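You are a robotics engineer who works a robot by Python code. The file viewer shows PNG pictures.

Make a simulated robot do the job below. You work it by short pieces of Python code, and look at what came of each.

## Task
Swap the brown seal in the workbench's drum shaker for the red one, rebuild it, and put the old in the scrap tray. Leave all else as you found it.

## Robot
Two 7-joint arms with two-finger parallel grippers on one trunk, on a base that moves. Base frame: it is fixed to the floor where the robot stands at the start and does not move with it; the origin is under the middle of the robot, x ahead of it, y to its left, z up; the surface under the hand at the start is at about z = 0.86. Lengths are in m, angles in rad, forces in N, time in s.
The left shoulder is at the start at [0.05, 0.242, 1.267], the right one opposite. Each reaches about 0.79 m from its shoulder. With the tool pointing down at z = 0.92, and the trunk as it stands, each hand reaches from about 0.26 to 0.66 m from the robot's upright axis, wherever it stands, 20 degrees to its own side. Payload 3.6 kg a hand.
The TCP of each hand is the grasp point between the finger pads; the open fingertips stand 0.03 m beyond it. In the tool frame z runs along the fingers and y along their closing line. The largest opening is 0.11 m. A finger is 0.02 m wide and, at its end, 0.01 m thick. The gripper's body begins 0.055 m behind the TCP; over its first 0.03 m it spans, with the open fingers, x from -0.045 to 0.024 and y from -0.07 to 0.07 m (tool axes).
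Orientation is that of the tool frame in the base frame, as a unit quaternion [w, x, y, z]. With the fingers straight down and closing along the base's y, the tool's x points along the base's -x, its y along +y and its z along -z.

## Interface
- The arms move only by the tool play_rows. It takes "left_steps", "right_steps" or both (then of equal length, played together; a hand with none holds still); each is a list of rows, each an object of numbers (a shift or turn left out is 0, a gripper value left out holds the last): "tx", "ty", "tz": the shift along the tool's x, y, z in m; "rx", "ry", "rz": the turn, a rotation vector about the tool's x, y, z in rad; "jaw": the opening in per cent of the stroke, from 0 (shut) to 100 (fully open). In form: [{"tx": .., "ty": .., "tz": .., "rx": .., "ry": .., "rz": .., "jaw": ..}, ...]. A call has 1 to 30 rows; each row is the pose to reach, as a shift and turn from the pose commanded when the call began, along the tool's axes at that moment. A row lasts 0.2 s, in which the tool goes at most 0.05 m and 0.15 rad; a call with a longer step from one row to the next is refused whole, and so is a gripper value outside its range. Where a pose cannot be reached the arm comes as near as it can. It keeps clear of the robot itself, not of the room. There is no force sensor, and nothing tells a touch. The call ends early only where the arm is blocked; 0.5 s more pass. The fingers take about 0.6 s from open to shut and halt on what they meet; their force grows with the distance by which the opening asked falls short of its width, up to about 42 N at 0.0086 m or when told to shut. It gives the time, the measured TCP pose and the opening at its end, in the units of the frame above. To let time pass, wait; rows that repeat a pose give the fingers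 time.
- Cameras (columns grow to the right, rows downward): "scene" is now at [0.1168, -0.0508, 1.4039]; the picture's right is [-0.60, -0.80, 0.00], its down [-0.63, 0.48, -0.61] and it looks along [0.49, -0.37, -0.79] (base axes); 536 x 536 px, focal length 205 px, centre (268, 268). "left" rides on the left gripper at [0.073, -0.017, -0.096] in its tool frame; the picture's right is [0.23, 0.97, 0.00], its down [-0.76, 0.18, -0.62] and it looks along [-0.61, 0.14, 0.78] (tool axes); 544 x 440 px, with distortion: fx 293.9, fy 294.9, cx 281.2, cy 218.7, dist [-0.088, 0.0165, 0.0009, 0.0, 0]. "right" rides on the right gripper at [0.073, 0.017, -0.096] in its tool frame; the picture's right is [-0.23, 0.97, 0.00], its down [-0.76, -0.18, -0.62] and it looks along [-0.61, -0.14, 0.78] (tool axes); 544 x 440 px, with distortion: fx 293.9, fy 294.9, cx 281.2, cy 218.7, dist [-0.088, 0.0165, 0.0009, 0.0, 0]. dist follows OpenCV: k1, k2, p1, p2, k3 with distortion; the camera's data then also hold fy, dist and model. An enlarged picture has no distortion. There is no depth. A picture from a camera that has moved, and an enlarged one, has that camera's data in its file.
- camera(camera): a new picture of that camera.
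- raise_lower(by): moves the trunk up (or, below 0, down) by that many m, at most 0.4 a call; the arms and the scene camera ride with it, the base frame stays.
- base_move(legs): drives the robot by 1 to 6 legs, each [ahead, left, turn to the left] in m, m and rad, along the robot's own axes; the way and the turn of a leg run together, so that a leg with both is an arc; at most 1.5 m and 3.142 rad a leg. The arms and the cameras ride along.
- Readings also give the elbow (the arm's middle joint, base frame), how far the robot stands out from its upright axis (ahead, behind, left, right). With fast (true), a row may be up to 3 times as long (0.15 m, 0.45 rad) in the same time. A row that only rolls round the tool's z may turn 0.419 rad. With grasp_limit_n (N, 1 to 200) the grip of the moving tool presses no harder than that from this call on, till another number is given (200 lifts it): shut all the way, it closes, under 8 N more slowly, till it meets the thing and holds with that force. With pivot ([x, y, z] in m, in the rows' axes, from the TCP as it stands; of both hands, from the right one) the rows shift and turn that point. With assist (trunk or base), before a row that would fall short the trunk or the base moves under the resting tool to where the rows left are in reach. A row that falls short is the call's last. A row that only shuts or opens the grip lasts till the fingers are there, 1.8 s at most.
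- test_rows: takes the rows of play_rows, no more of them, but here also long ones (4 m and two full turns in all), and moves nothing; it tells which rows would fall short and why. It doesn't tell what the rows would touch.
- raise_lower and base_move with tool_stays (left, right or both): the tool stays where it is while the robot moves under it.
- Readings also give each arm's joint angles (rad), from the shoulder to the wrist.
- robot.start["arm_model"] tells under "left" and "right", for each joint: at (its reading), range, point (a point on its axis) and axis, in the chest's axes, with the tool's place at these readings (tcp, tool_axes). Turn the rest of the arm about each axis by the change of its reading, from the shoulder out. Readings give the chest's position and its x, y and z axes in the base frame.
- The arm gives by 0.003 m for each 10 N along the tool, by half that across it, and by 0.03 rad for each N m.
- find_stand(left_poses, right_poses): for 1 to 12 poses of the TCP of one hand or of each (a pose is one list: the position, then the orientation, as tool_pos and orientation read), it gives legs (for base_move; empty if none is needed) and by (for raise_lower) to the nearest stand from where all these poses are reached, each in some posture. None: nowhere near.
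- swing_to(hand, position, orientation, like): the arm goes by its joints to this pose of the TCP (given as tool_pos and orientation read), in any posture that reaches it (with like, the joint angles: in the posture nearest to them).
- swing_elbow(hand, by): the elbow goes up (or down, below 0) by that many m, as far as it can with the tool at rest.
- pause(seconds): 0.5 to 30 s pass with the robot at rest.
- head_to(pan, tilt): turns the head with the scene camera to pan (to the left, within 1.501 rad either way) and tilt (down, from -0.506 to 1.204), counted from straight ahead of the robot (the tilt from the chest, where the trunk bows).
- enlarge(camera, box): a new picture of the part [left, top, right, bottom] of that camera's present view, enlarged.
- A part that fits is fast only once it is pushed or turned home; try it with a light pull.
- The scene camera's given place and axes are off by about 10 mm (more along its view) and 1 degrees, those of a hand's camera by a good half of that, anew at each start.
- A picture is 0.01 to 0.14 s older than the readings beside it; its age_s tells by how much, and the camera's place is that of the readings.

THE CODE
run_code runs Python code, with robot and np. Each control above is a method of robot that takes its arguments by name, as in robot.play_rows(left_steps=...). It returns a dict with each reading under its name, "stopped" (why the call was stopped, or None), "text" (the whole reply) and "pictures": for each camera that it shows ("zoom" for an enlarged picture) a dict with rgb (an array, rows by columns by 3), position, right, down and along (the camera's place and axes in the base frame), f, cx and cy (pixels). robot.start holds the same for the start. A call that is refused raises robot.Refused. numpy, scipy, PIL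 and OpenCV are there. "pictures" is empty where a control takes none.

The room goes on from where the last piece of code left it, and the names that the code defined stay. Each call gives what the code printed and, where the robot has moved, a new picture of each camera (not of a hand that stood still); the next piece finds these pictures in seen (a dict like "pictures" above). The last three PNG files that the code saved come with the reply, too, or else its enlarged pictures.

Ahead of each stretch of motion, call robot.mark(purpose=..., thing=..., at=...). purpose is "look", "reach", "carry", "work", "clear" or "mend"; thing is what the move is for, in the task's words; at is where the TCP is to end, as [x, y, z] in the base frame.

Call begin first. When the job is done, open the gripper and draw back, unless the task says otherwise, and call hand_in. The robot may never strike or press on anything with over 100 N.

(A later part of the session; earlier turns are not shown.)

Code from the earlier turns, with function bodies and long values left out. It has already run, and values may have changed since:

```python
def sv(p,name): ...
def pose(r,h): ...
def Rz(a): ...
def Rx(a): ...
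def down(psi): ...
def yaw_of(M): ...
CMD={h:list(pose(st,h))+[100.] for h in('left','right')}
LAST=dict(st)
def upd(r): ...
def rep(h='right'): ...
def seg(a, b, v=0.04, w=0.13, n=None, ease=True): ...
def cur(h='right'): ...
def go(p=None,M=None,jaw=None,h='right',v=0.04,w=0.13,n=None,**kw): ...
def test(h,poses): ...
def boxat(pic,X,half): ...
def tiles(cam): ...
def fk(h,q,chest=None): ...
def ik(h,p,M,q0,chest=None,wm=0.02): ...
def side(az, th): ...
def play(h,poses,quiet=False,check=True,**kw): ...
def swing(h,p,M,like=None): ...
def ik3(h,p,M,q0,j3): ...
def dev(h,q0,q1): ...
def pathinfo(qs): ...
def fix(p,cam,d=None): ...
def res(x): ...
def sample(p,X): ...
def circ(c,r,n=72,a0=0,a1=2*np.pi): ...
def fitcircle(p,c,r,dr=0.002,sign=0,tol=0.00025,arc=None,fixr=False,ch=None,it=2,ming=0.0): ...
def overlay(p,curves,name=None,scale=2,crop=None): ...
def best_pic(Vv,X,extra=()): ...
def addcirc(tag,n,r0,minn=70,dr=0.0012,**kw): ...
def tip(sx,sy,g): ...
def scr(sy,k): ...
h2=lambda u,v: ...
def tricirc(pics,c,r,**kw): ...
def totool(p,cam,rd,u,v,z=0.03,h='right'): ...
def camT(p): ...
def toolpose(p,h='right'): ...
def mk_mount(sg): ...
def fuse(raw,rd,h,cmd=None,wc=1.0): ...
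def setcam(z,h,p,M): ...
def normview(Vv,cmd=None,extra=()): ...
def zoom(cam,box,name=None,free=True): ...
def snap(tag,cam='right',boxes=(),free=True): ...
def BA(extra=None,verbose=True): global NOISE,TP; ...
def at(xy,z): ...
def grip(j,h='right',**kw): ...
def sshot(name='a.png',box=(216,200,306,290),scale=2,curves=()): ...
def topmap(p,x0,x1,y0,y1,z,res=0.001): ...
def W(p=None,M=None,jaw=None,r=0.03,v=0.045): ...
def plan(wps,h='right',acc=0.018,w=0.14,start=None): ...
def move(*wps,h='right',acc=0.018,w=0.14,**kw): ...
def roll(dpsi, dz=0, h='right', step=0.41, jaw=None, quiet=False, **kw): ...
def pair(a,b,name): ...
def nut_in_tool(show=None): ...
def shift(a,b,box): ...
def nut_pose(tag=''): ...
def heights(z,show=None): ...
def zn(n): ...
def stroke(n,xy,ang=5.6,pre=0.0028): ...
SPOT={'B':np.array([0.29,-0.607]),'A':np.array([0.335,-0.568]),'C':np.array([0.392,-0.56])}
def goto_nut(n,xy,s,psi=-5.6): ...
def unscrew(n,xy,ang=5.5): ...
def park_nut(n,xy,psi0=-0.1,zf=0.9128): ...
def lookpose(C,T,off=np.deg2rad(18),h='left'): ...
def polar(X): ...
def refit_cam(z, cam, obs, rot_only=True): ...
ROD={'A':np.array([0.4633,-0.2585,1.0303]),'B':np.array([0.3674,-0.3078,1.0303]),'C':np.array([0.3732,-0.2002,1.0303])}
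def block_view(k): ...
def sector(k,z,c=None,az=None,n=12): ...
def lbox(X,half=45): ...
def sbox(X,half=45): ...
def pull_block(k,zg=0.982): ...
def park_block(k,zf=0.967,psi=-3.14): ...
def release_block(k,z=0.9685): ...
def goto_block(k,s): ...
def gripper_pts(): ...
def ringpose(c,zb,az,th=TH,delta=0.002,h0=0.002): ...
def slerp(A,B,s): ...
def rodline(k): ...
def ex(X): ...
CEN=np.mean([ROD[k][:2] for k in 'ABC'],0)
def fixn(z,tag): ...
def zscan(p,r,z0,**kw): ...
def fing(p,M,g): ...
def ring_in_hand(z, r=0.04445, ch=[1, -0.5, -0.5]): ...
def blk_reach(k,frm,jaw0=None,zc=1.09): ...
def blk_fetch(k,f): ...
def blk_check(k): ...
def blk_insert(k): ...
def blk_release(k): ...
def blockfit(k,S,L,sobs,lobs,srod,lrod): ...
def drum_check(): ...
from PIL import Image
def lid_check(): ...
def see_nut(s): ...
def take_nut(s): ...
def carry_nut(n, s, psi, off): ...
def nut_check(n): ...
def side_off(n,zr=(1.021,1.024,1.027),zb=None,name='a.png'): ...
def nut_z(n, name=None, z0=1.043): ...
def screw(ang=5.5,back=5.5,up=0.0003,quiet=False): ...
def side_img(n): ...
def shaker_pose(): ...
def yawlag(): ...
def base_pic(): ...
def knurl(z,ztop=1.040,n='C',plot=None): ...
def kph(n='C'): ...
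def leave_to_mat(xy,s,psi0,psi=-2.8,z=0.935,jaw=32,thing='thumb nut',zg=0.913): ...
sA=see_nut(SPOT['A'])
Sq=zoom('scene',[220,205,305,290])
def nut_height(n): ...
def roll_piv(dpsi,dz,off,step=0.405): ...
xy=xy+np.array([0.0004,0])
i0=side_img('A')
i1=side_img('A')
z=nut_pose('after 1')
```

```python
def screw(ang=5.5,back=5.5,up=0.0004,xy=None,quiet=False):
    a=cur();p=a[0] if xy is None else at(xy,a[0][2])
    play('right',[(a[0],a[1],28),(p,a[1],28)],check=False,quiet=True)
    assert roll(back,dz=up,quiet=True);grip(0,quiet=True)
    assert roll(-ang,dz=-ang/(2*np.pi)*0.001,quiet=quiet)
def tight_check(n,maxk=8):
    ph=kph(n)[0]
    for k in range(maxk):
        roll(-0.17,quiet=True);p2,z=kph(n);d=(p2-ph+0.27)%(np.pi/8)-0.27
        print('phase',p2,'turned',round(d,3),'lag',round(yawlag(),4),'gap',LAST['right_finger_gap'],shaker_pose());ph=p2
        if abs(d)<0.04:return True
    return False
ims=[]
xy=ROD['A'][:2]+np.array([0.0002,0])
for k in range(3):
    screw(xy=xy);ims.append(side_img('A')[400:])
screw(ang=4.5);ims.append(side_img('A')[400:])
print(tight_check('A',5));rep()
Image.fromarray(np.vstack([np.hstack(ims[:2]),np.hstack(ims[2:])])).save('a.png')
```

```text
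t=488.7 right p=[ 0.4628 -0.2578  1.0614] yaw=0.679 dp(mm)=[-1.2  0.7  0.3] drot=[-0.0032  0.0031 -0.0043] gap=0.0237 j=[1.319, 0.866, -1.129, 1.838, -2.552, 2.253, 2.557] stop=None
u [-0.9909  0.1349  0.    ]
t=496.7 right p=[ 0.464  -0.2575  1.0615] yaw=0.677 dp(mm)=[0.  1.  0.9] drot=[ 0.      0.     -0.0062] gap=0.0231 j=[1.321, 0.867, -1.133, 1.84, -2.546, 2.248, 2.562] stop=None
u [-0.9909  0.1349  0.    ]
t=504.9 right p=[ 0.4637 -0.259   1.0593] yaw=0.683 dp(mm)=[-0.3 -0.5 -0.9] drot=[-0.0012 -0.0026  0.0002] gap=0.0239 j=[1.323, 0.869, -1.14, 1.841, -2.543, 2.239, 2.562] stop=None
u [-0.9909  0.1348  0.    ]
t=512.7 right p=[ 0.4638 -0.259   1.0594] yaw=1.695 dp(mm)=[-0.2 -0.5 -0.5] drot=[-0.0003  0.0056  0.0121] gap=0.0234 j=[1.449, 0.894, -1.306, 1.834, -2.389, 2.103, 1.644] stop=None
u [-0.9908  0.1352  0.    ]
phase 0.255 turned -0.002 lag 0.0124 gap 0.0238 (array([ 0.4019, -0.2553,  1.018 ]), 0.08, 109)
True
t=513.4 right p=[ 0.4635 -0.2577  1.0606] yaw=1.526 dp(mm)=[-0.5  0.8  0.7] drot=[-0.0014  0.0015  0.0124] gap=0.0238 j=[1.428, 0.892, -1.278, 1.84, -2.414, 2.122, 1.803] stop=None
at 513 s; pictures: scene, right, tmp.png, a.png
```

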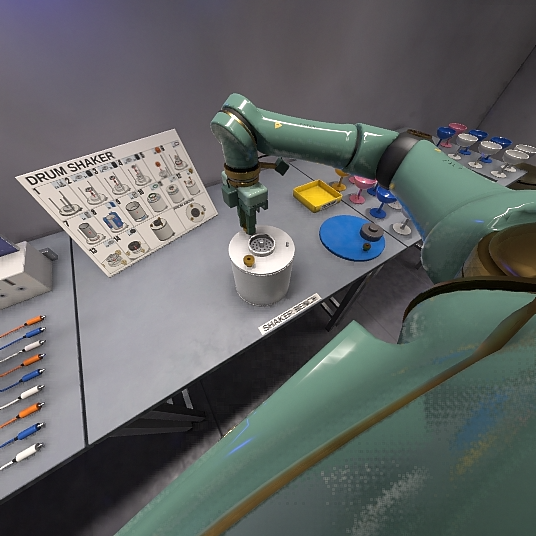

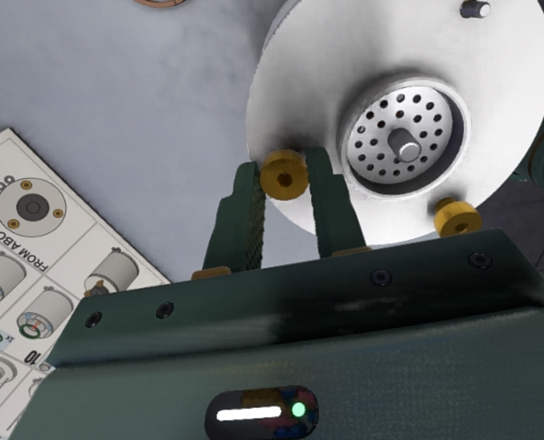

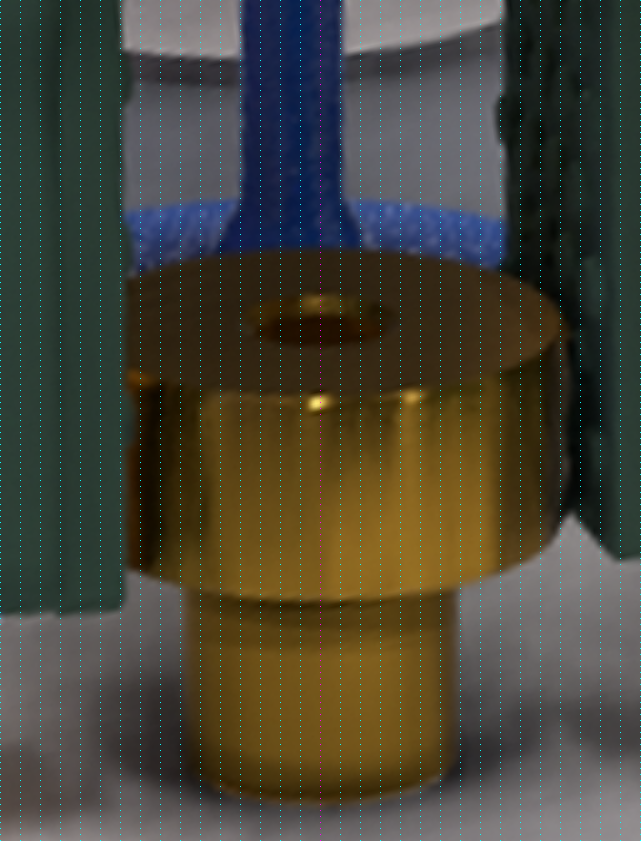

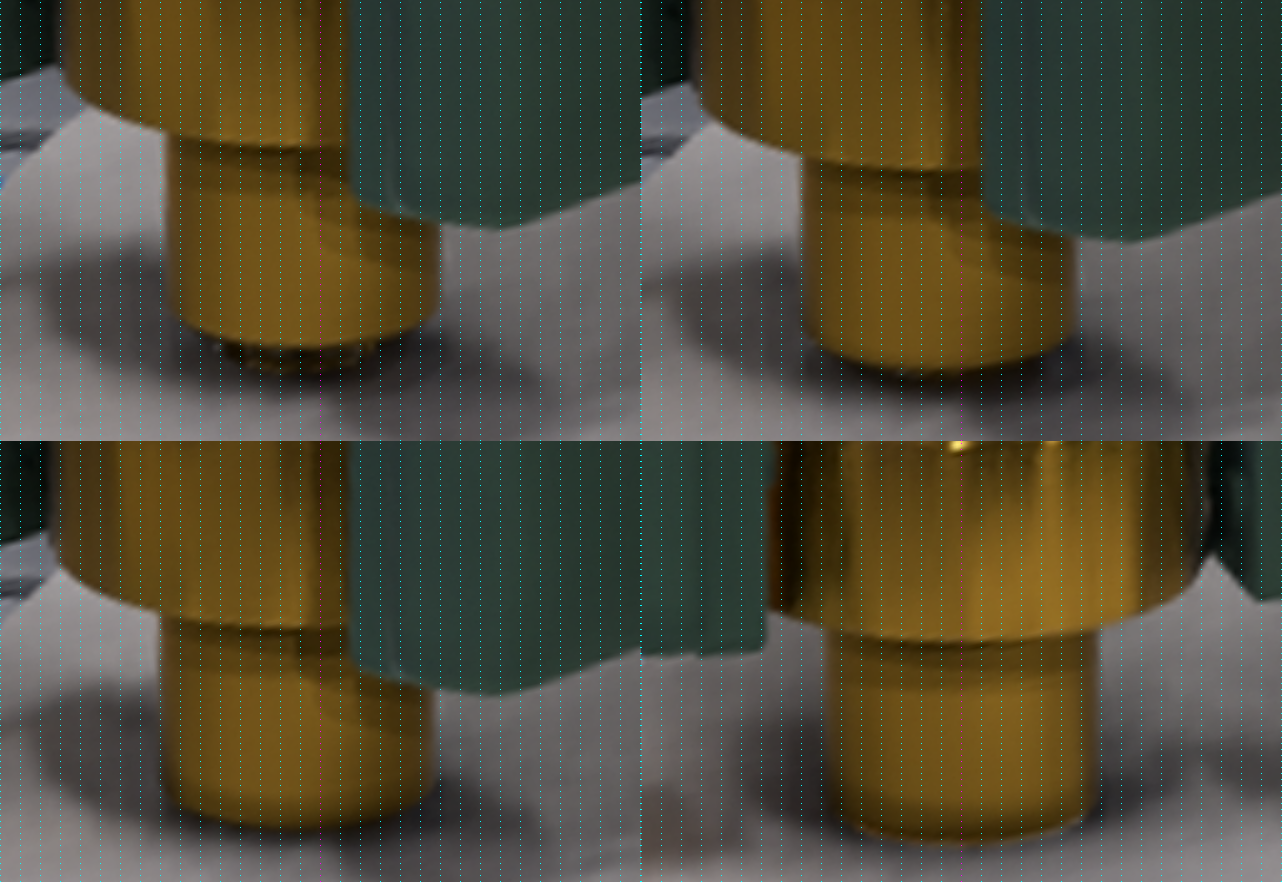

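```python
leave_to_mat(xy,SPOT['B']+np.array([0.0003,-0.001]),yaw_of(cur()[1])-2*np.pi)
sB=see_nut(SPOT['B'])
Sq=zoom('scene',[220,205,305,290]);sv(Sq,'b.png')
print(nut_height('C'),nut_height('A'))
S=zoom('scene',sbox(at(ROD['B'],1.03),12));print(ROD['B'],fitcircle(fix(S,'scene'),ROD['B'],0.0020,dr=0.001,tol=0.00015))
```

```text
rows 19
t=518.8 right p=[ 0.2895 -0.6074  0.9345] yaw=-2.798 dp(mm)=[-0.8  0.6 -0.5] drot=[0.001  0.0063 0.0022] gap=0.0347 j=[1.314, 1.716, -1.691, 1.632, -1.911, 1.304, -0.803] stop=None
(array([ 0.2907, -0.6069,  0.893 ]), np.float64(0.01215365698556942), 120) (array([ 0.2906, -0.6069,  0.893 ]), np.float64(0.004119014144226687), 114)
(array([ 0.3738, -0.1996,  1.04  ]), np.float64(12.14), 97) (array([ 0.4637, -0.2586,  1.0395]), np.float64(12.51), 82)
[ 0.368  -0.3075  1.0304] (array([ 0.3678, -0.3072,  1.0304]), np.float64(0.0019672438963330707), 98)
at 519 s; pictures: scene, right, a.png, b.png
```

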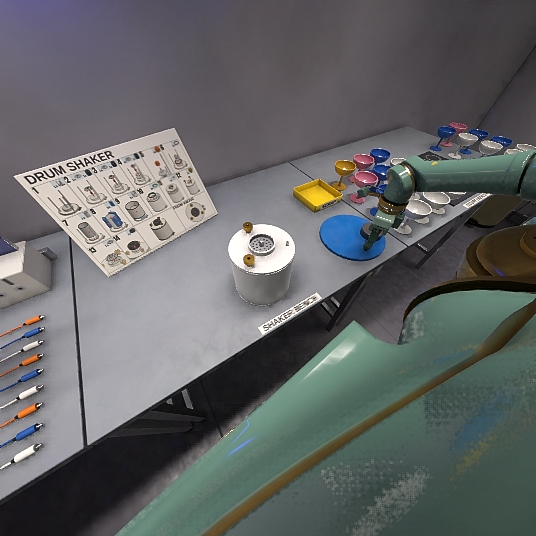

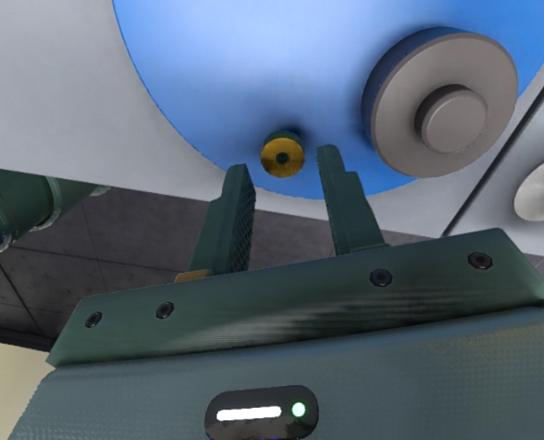

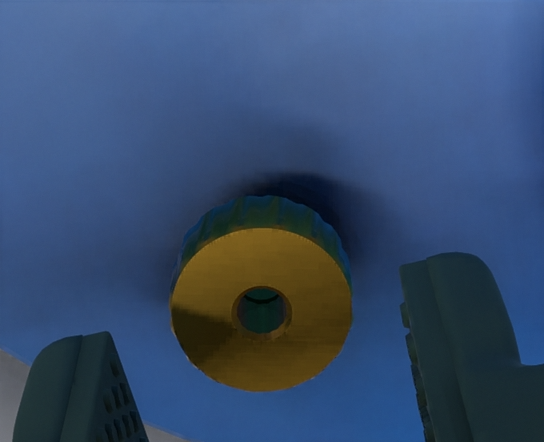

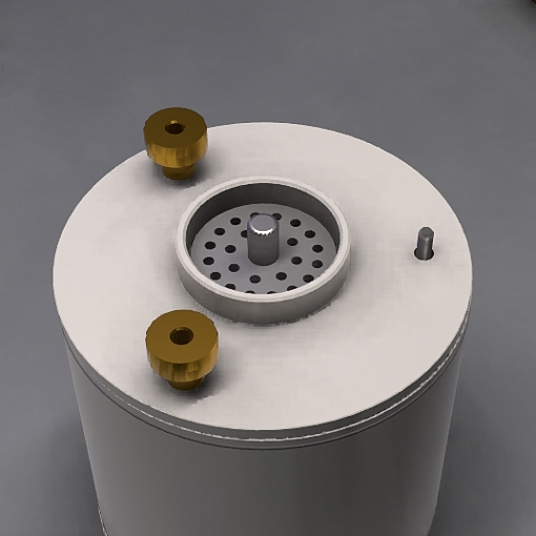

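```python
sB=sB+np.array([0.0005,0.0001])
z=take_nut(sB);offB=z['nut']
xy=carry_nut('B',sB,-0.1,offB+np.array([0.0003,0,0]))
z=nut_check('B');u=side_off('B',name='c.png')
```

```text
t=521.1 right p=[ 0.2913 -0.6056  0.9138] yaw=-2.798 dp(mm)=[0.1 1.2 0.8] drot=[-0.0039 -0.0007  0.0022] gap=0.0231 j=[1.286, 1.682, -1.733, 1.606, -1.881, 1.211, -0.764] stop=None
gripped nut top in tool: at z=19.8 [-0.15 -0.1  19.8 ] r 12.12 93 -> by size [-1.56 -0.39 22.11]
rows 22
t=525.8 right p=[ 0.3675 -0.309   1.0773] yaw=-0.096 dp(mm)=[-0.7 -1.6  0.8] drot=[0.0041 0.0018 0.004 ] gap=0.0231 j=[1.37, 1.227, -1.194, 2.215, -2.311, 2.112, -2.801] stop=None
held nut top in tool: at z=19.8 [-0.18 -0.13 19.8 ] r 12.1 92 -> by size [-1.71 -0.45 22.32]
nut by hand cam [ 0.3683 -0.3076  1.0567] rod [ 0.368  -0.3075  1.0304]
u [-0.9652  0.2615  0.    ]
at 526 s; pictures: scene, right, b.png, a.png, c.png
```

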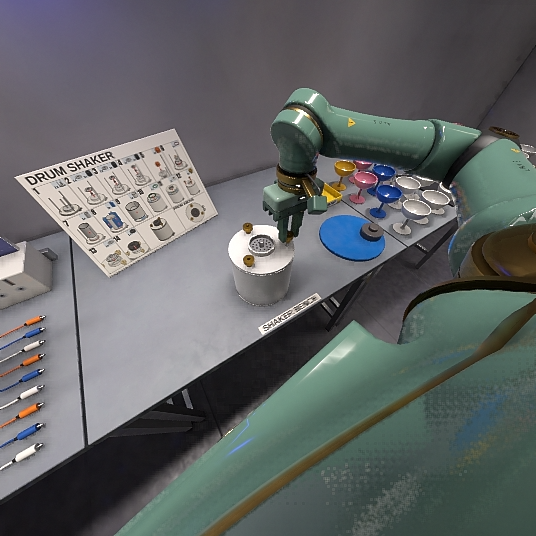

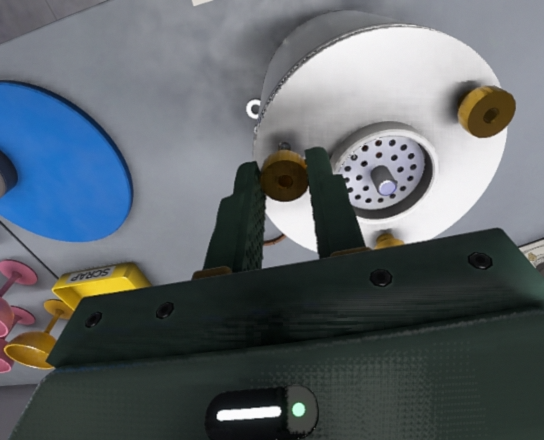

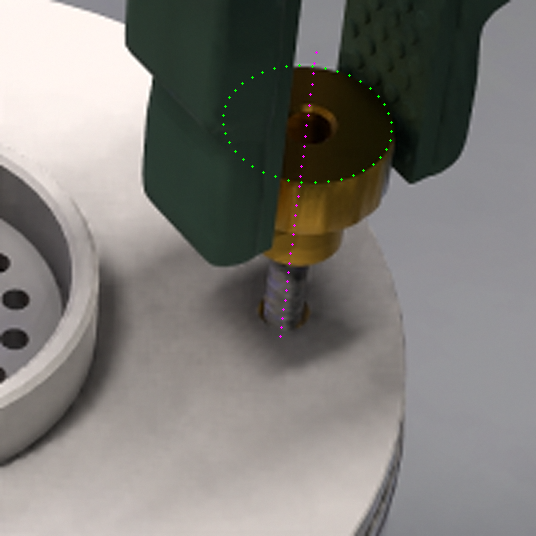

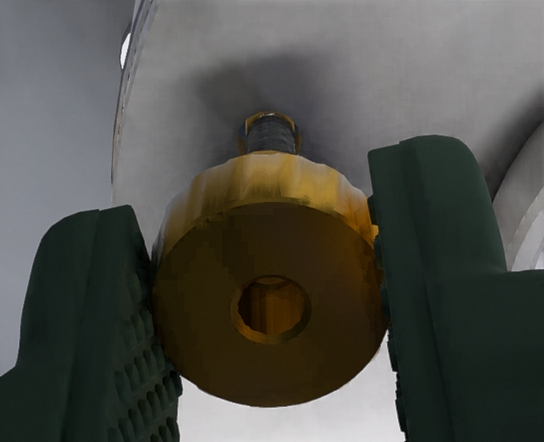

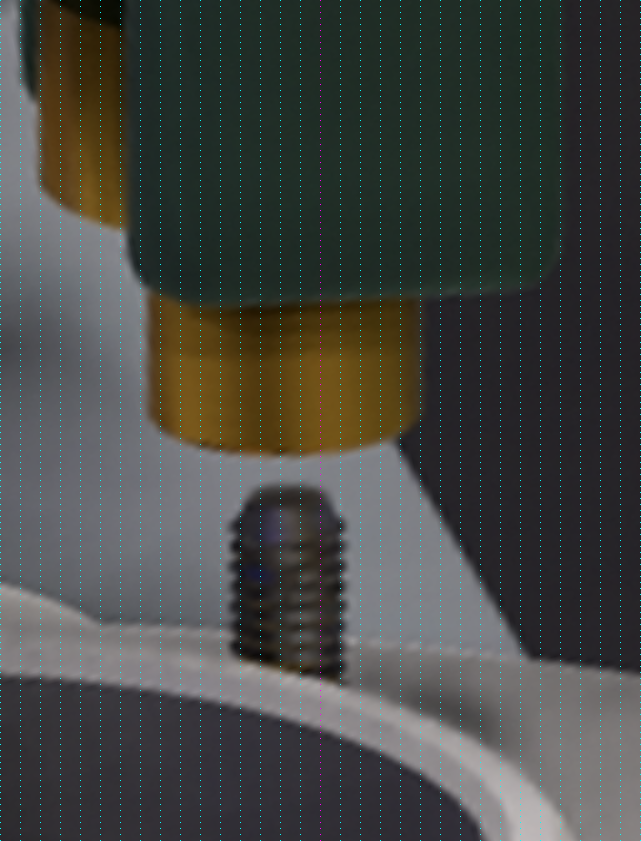

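```python
xy=xy+np.array([-0.0001,0.0002])
go(at(xy,1.0628),v=0.004)
i0=side_img('B')
robot.mark(purpose='work',thing='thumb nut',at=list(at(ROD['B'],1.060)))
roll(-5.5,dz=-0.0011)
i1=side_img('B');z=nut_pose('after 1')
Image.fromarray(np.hstack([i0,i1])).save('a.png')
```

```text
t=527.0 right p=[ 0.3671 -0.3055  1.0641] yaw=-0.098 dp(mm)=[-1.   1.7  1.3] drot=[0.0041 0.0018 0.002 ] gap=0.0231 j=[1.337, 1.229, -1.203, 2.213, -2.32, 2.07, -2.782] stop=None
u [-0.9653  0.261   0.    ]
t=530.4 right p=[ 0.3676 -0.3072  1.0634] yaw=0.685 dp(mm)=[-0.5  0.   1.7] drot=[0.0012 0.0026 0.0021] gap=0.0231 j=[1.007, 1.141, -0.798, 2.215, -2.559, 2.349, 2.538] stop=None
u [-0.9654  0.2609  0.    ]
after 1 nut top in tool: at z=19.8 [-0.15 -0.09 19.8 ] r 12.17 88 -> by size [-1.28 -0.33 21.67]
at 530 s; pictures: scene, right, tmp.png, a.png
```

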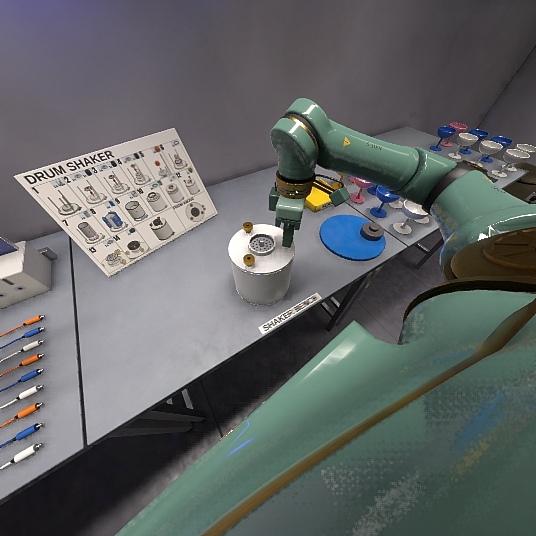

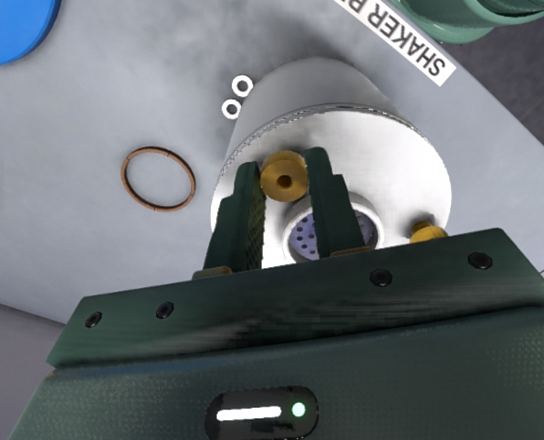

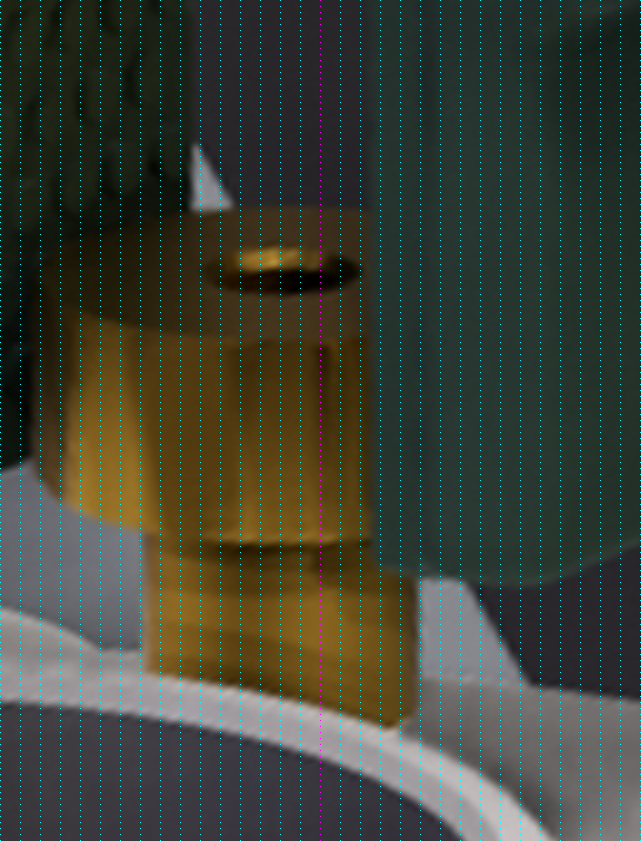

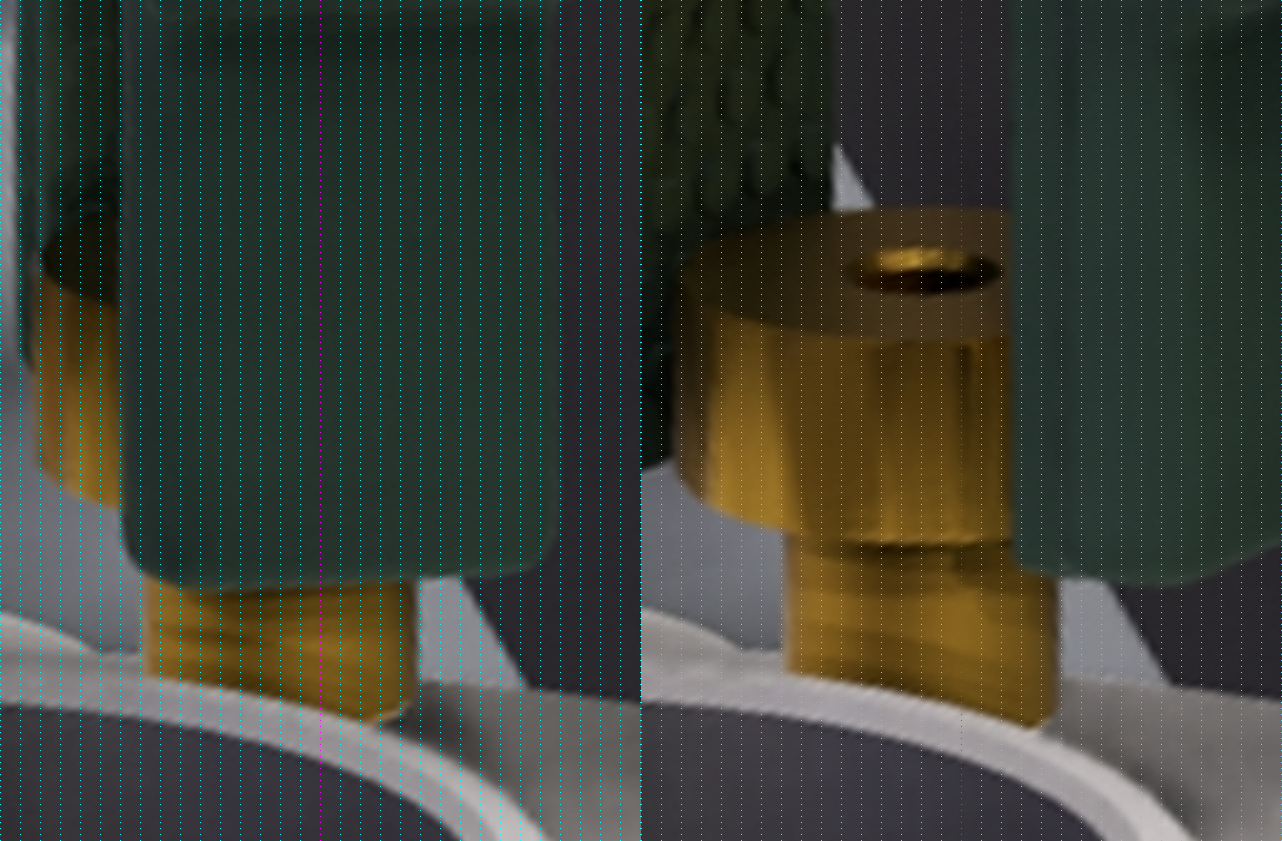

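```python
ims=[]
for k in range(3):
    screw();ims.append(side_img('B')[200:])
screw(ang=4.5);ims.append(side_img('B')[200:])
print(tight_check('B',5));rep()
Image.fromarray(np.vstack([np.hstack(ims[:2]),np.hstack(ims[2:])])).save('a.png')
```

```text
t=538.6 right p=[ 0.368  -0.3065  1.0619] yaw=0.681 dp(mm)=[-0.1  0.7  0.7] drot=[ 0.0032 -0.0031 -0.0017] gap=0.024 j=[1.016, 1.152, -0.817, 2.218, -2.538, 2.316, 2.562] stop=None
u [-0.9653  0.2612  0.    ]
t=546.6 right p=[ 0.3677 -0.3081  1.0591] yaw=0.681 dp(mm)=[-0.4 -0.9 -1.6] drot=[ 0.0026 -0.0012 -0.0024] gap=0.0232 j=[1.0, 1.147, -0.799, 2.218, -2.553, 2.334, 2.548] stop=None
u [-0.9653  0.2611  0.    ]
t=554.8 right p=[ 0.3688 -0.307   1.0598] yaw=0.677 dp(mm)=[ 0.7  0.2 -0.5] drot=[-0.0012 -0.0026 -0.0062] gap=0.024 j=[1.025, 1.155, -0.834, 2.218, -2.529, 2.302, 2.576] stop=None
u [-0.9653  0.261   0.    ]
t=562.3 right p=[ 0.3692 -0.3069  1.0598] yaw=1.695 dp(mm)=[ 1.1  0.3 -0.2] drot=[-0.003   0.0027  0.0121] gap=0.0235 j=[1.169, 1.197, -1.012, 2.217, -2.421, 2.182, 1.644] stop=None
u [-0.9653  0.2611  0.    ]
phase 0.271 turned -0.018 lag 0.0137 gap 0.0236 (array([ 0.4013, -0.2556,  1.018 ]), 0.08, 92)
True
t=563.0 right p=[ 0.3693 -0.3068  1.0597] yaw=1.527 dp(mm)=[ 1.2  0.4 -0.3] drot=[-0.0028  0.0001  0.0137] gap=0.0236 j=[1.148, 1.192, -0.986, 2.215, -2.436, 2.199, 1.799] stop=None
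at 563 s; pictures: scene, right, tmp.png, a.png
```

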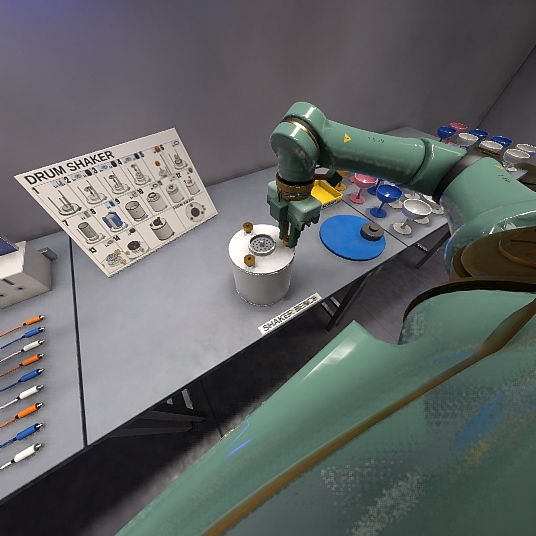

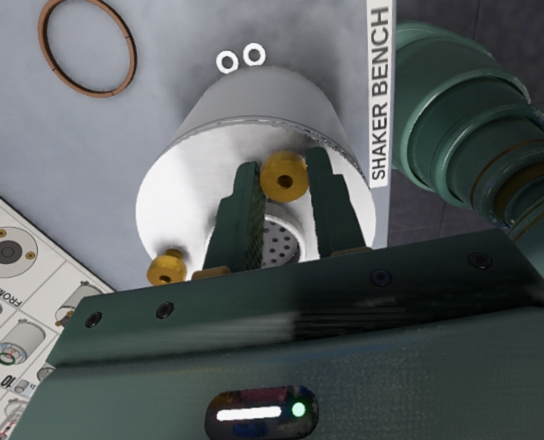

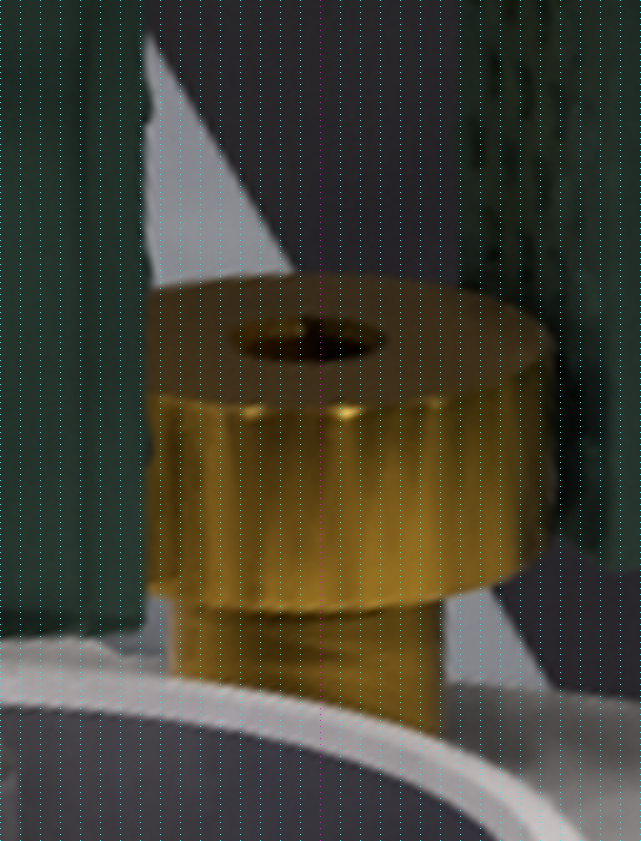

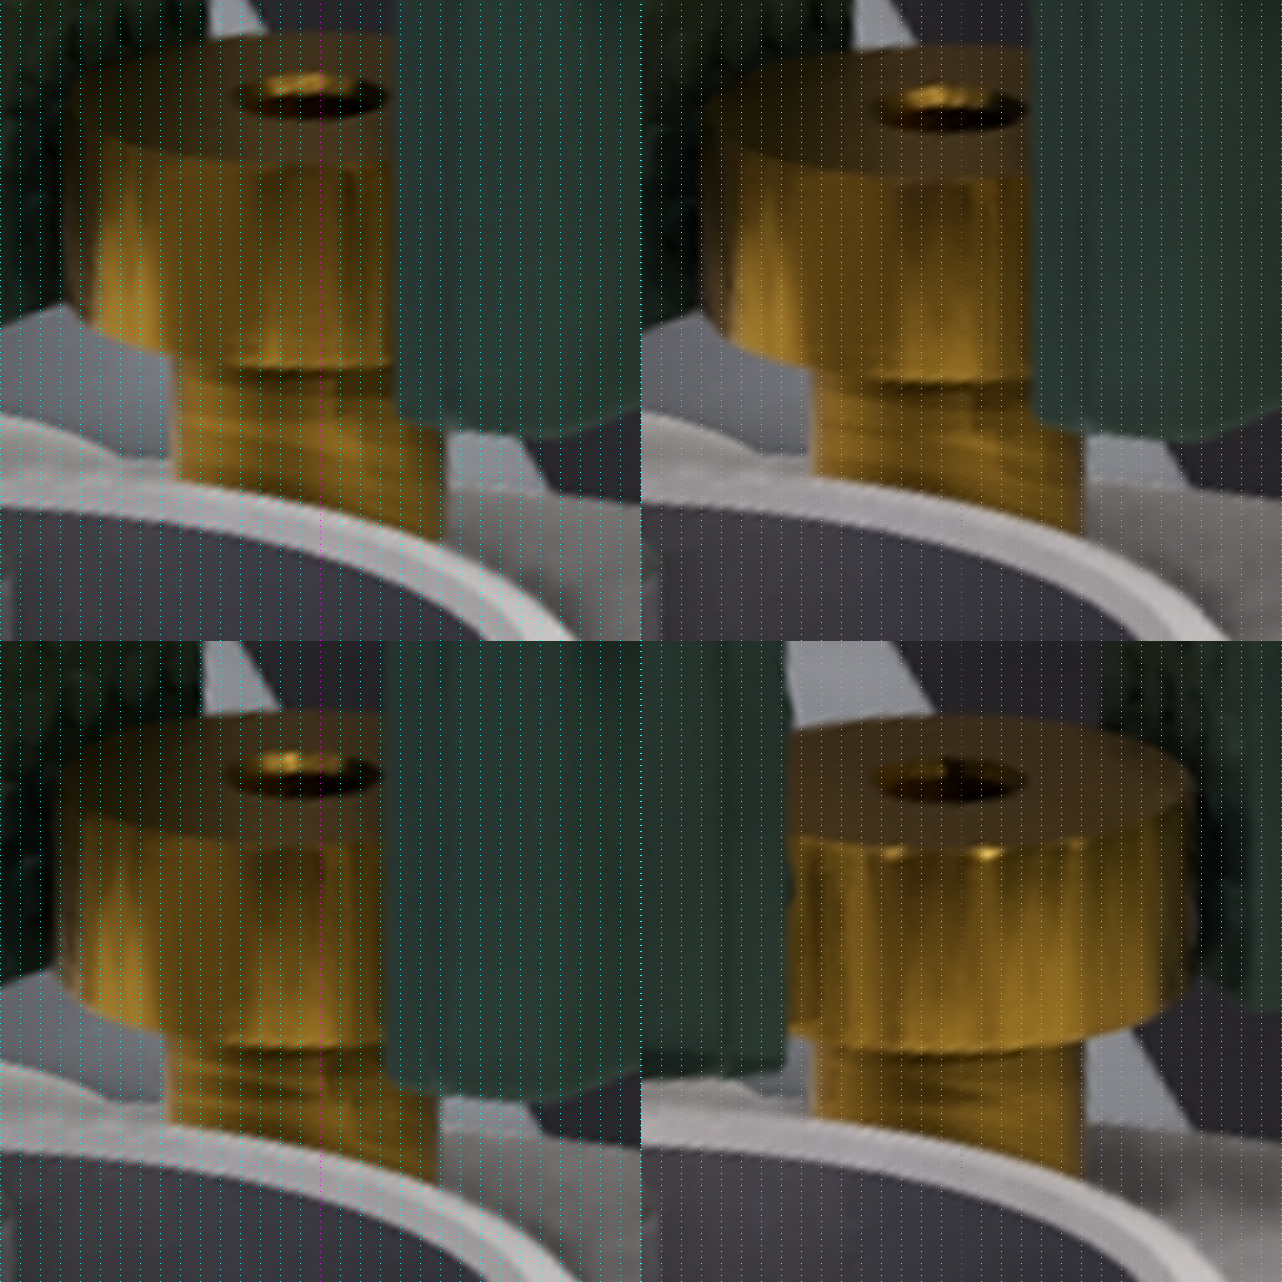

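```python
CP=np.array([0.325,-0.685])
leave_to_mat(xy,CP,yaw_of(cur()[1])-2*np.pi,psi=-2.7,z=0.948,jaw=42,thing='cap',zg=0.9268)
H=zoom('right',[190,60,380,214]);h=fix(H,'right');sv(H,'a.png')
zk=0.9268-1.0755+1.055
print('knob',fitcircle(h,at(CP,zk),0.0145,dr=0.003),'cap',fitcircle(h,at(CP,zk-0.012),0.037,dr=0.004))
Sq=zoom('scene',[220,205,305,290]);sv(Sq,'b.png');zs=fix(Sq,'scene')
print([nut_height(n) for n in 'ABC'])
print('neck',fitcircle(zs,at(CEN,1.032),0.033,dr=0.002),'lid',fitcircle(zs,at(CEN,1.018),0.08,dr=0.002))
```

```text
rows 19
t=568.0 right p=[ 0.3245 -0.6852  0.9482] yaw=-2.700 dp(mm)=[-0.5 -0.2  0.2] drot=[ 0.0039  0.0009 -0.0001] gap=0.0463 j=[0.923, 1.548, -1.22, 1.175, -1.836, 1.428, -1.253] stop=None
knob (array([ 0.3264, -0.6851,  0.9063]), np.float64(0.016006690630701943), 79) cap (array([ 0.3263, -0.6852,  0.8943]), np.float64(0.03762286581696971), 81)
[(array([ 0.4637, -0.2586,  1.0394]), np.float64(12.17), 81), (array([ 0.3677, -0.3078,  1.04  ]), np.float64(12.14), 84), (array([ 0.3732, -0.2006,  1.0392]), np.float64(12.17), 96)]
neck (array([ 0.4008, -0.2553,  1.032 ]), np.float64(0.03289380480702914), 90) lid (array([ 0.4014, -0.2557,  1.018 ]), np.float64(0.08007214339343695), 108)
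at 568 s; pictures: scene, right, a.png, b.png
```

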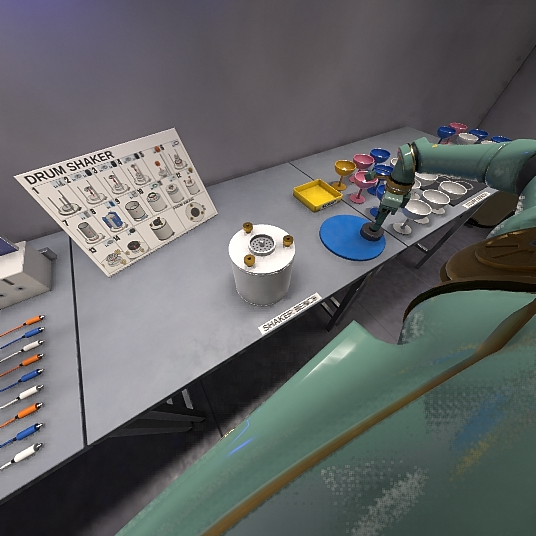

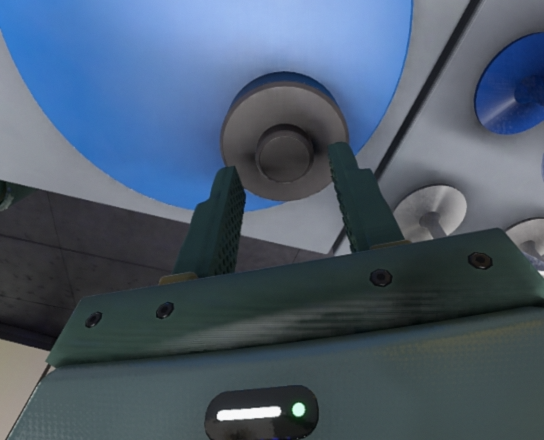

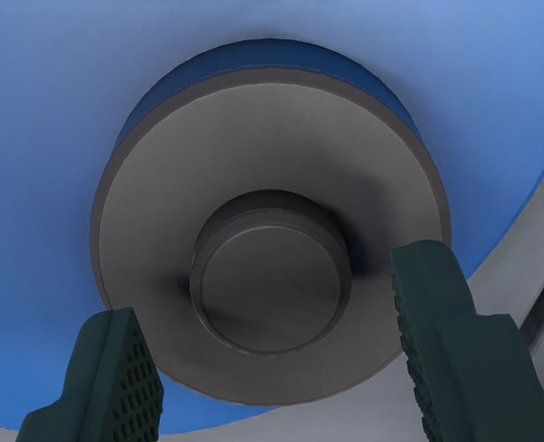

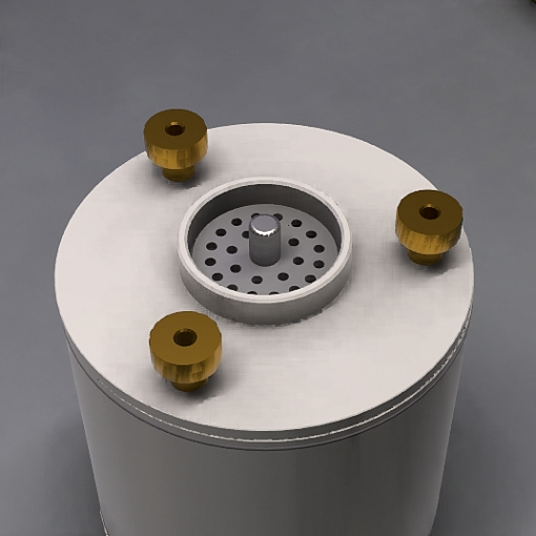

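```python
f1=fitcircle(h,at(CP,zk-0.012),0.0352,dr=0.0015,sign=-1,tol=0.0002);f2=fitcircle(h,at(CP,zk),0.0138,dr=0.001,tol=0.0002)
print(f1,f2)
cp=f1[0][:2] if np.linalg.norm(f1[0][:2]-CP)<0.002 else CP
go(at(cp,0.9268),jaw=38,v=0.01,quiet=True);grip(0,grasp_limit_n=40)
def cap_pose():
    z=zoom('right',[190,70,380,224]);p,M=z['tool'];zf=fix(z,'right')
    f=fitcircle(zf,p+M@np.array([0,0,0.0325]),0.0352,dr=0.0015,sign=-1,tol=0.0002)
    print('cap top in tool',np.round(M.T@(f[0]-p)*1000,2),round(f[1]*1000,2),f[2]);z['off']=M.T@(f[0]-p);return z
zc0=cap_pose()
NK=np.array([0.4014,-0.2555]);M=down(-2.7);xy=NK-(M@np.r_[zc0['off'][:2],0])[:2];print(xy)
robot.mark(purpose='carry',thing='cap',at=list(at(xy,1.0755)))
move(W(at(cp,0.99),M,0,r=0.04,v=0.03),W(at(cp+(xy-cp)*0.45,1.115),M,0,r=0.07),W(at(xy,1.115),M,0,r=0.015),W(at(xy,1.094),M,0,v=0.012))
zc1=cap_pose();pair(zc0,zc1,'a.png')
def cap_views():
    Sq=zoom('scene',[232,212,292,272]);zs=fix(Sq,'scene');zt=cur()[0][2]-0.0325
    overlay(zs,[circ(at(NK,zt),0.0352,80),circ(at(NK,1.018),0.033,80)],'b.png')
    L=zoom('left',lbox(at(NK,1.035),25));l_=fix(L,'left')
    o=l_['position'];d=NK-o[:2];d/=np.linalg.norm(d);u=np.array([d[1],-d[0],0])
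    ss_=np.linspace(-0.05,0.05,1001);zz=np.linspace(1.075,1.0,751)
    X=at(NK,0)+ss_[None,:,None]*u+zz[:,None,None]*np.array([0,0,1.])
    col,ok=sample(l_,X);im=col.astype(np.uint8).copy()
    for k in range(0,1001,50): im[::6,k]=(255,0,255) if k==500 else (0,255,255)
    Image.fromarray(im).save('c.png');return zs,l_
zs,l_=cap_views()
```

```text
(array([ 0.3254, -0.6854,  0.8943]), np.float64(0.03580572450269102), 107) (array([ 0.3253, -0.6853,  0.9063]), np.float64(0.013715598074733059), 98)
t=569.8 right p=[ 0.3246 -0.6859  0.9276] yaw=-2.702 dp(mm)=[-0.8 -0.5  0.8] drot=[ 0.0015  0.0024 -0.0021] gap=0.0305 j=[0.894, 1.511, -1.234, 1.134, -1.806, 1.375, -1.248] stop=None
cap top in tool [-0.51 -0.28 32.5 ] 35.77 98
[ 0.402  -0.2555]
rows 16
t=573.4 right p=[ 0.4018 -0.2563  1.0921] yaw=-2.702 dp(mm)=[-0.2 -0.8 -1.9] drot=[ 0.0015  0.0024 -0.0021] gap=0.0305 j=[1.368, 0.983, -1.112, 2.101, -2.459, 2.318, -0.218] stop=None
cap top in tool [-0.45 -0.31 32.5 ] 35.76 93
at 573 s; pictures: scene, right, a.png, b.png, c.png
```

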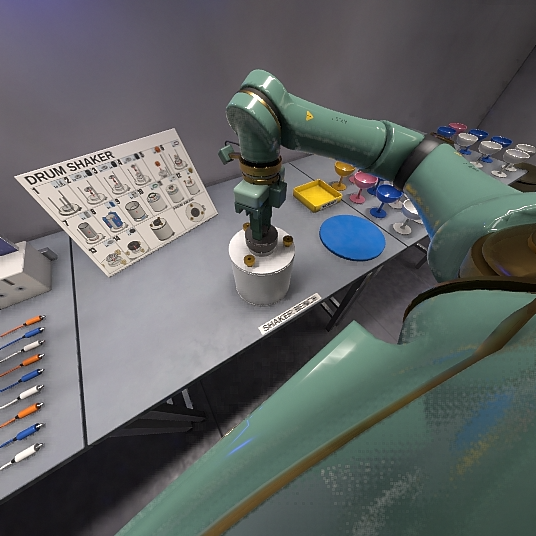

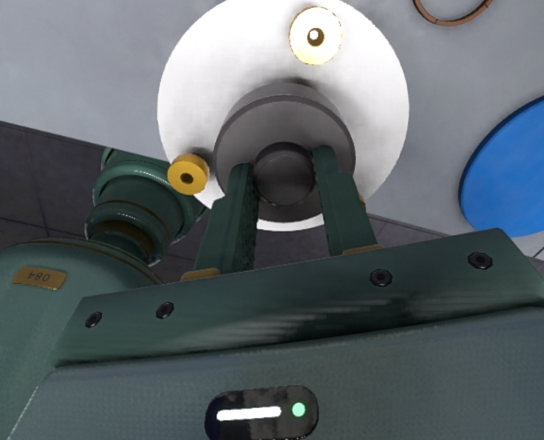

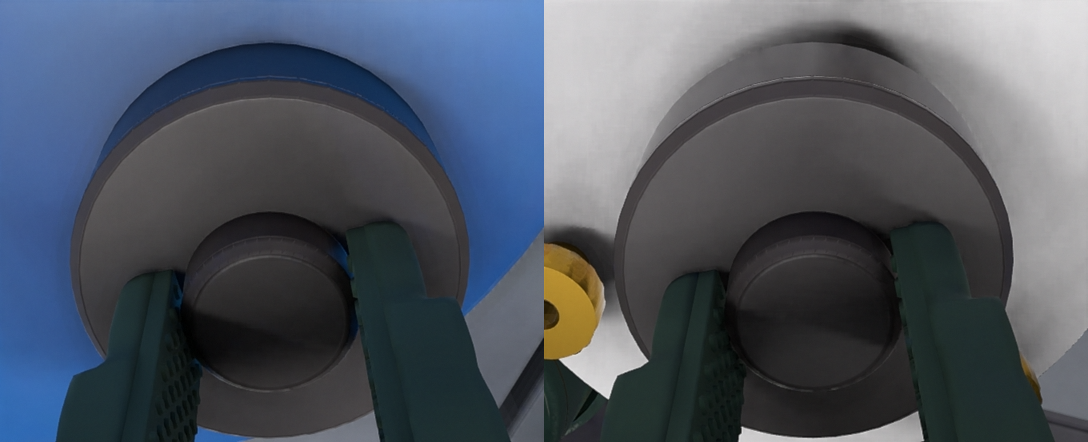

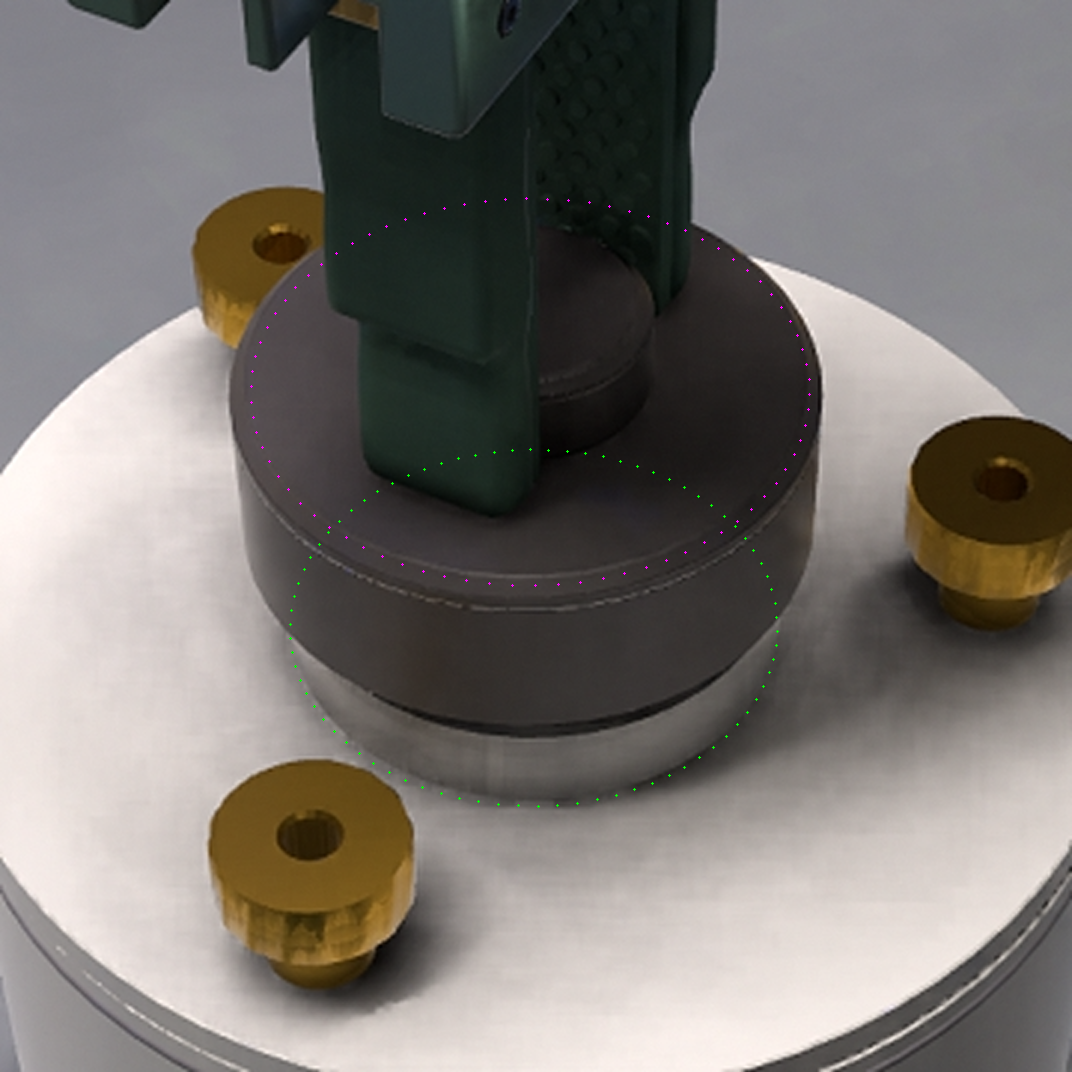

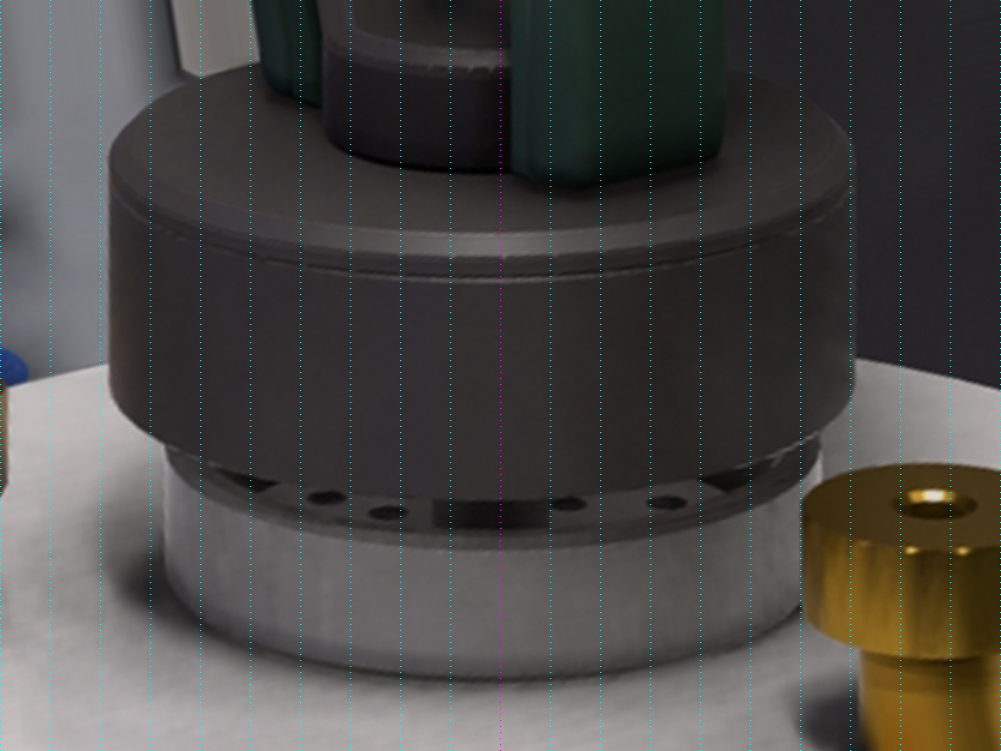

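```python
xy=xy+np.array([-0.0011,0.0001])
robot.mark(purpose='work',thing='cap',at=list(at(xy,1.070)))
move(W(at(xy,1.090),M,0,v=0.004,r=0.001),W(at(xy,1.070),M,0,v=0.003))
zc2=cap_pose();pair(zc1,zc2,'a.png');zs,l_=cap_views()
def cap_height():
    S=zoom('scene',sbox(at(NK,1.04),22));p=fix(S,'scene');f=fitcircle(p,at(NK,1.043),0.0358,dr=0.002,tol=0.0002)
    o,dd=p['position'],f[0]-p['position'];t=((NK-o[:2])@dd[:2])/(dd[:2]@dd[:2]);return np.round(o+dd*t,4),round(f[1]*t*1000,2),f[2]
print(cap_height())
```

```text
rows 9
t=575.4 right p=[ 0.4001 -0.2554  1.0741] yaw=-2.702 dp(mm)=[-0.8  0.   4.1] drot=[ 0.0015  0.0024 -0.0021] gap=0.0305 j=[1.318, 0.986, -1.115, 2.107, -2.473, 2.271, -0.194] stop=None
cap top in tool [-0.38 -0.32 32.5 ] 35.71 97
(array([ 0.4016, -0.2552,  1.0422]), np.float64(37.56), 72)
at 575 s; pictures: scene, right, a.png, b.png, c.png
```

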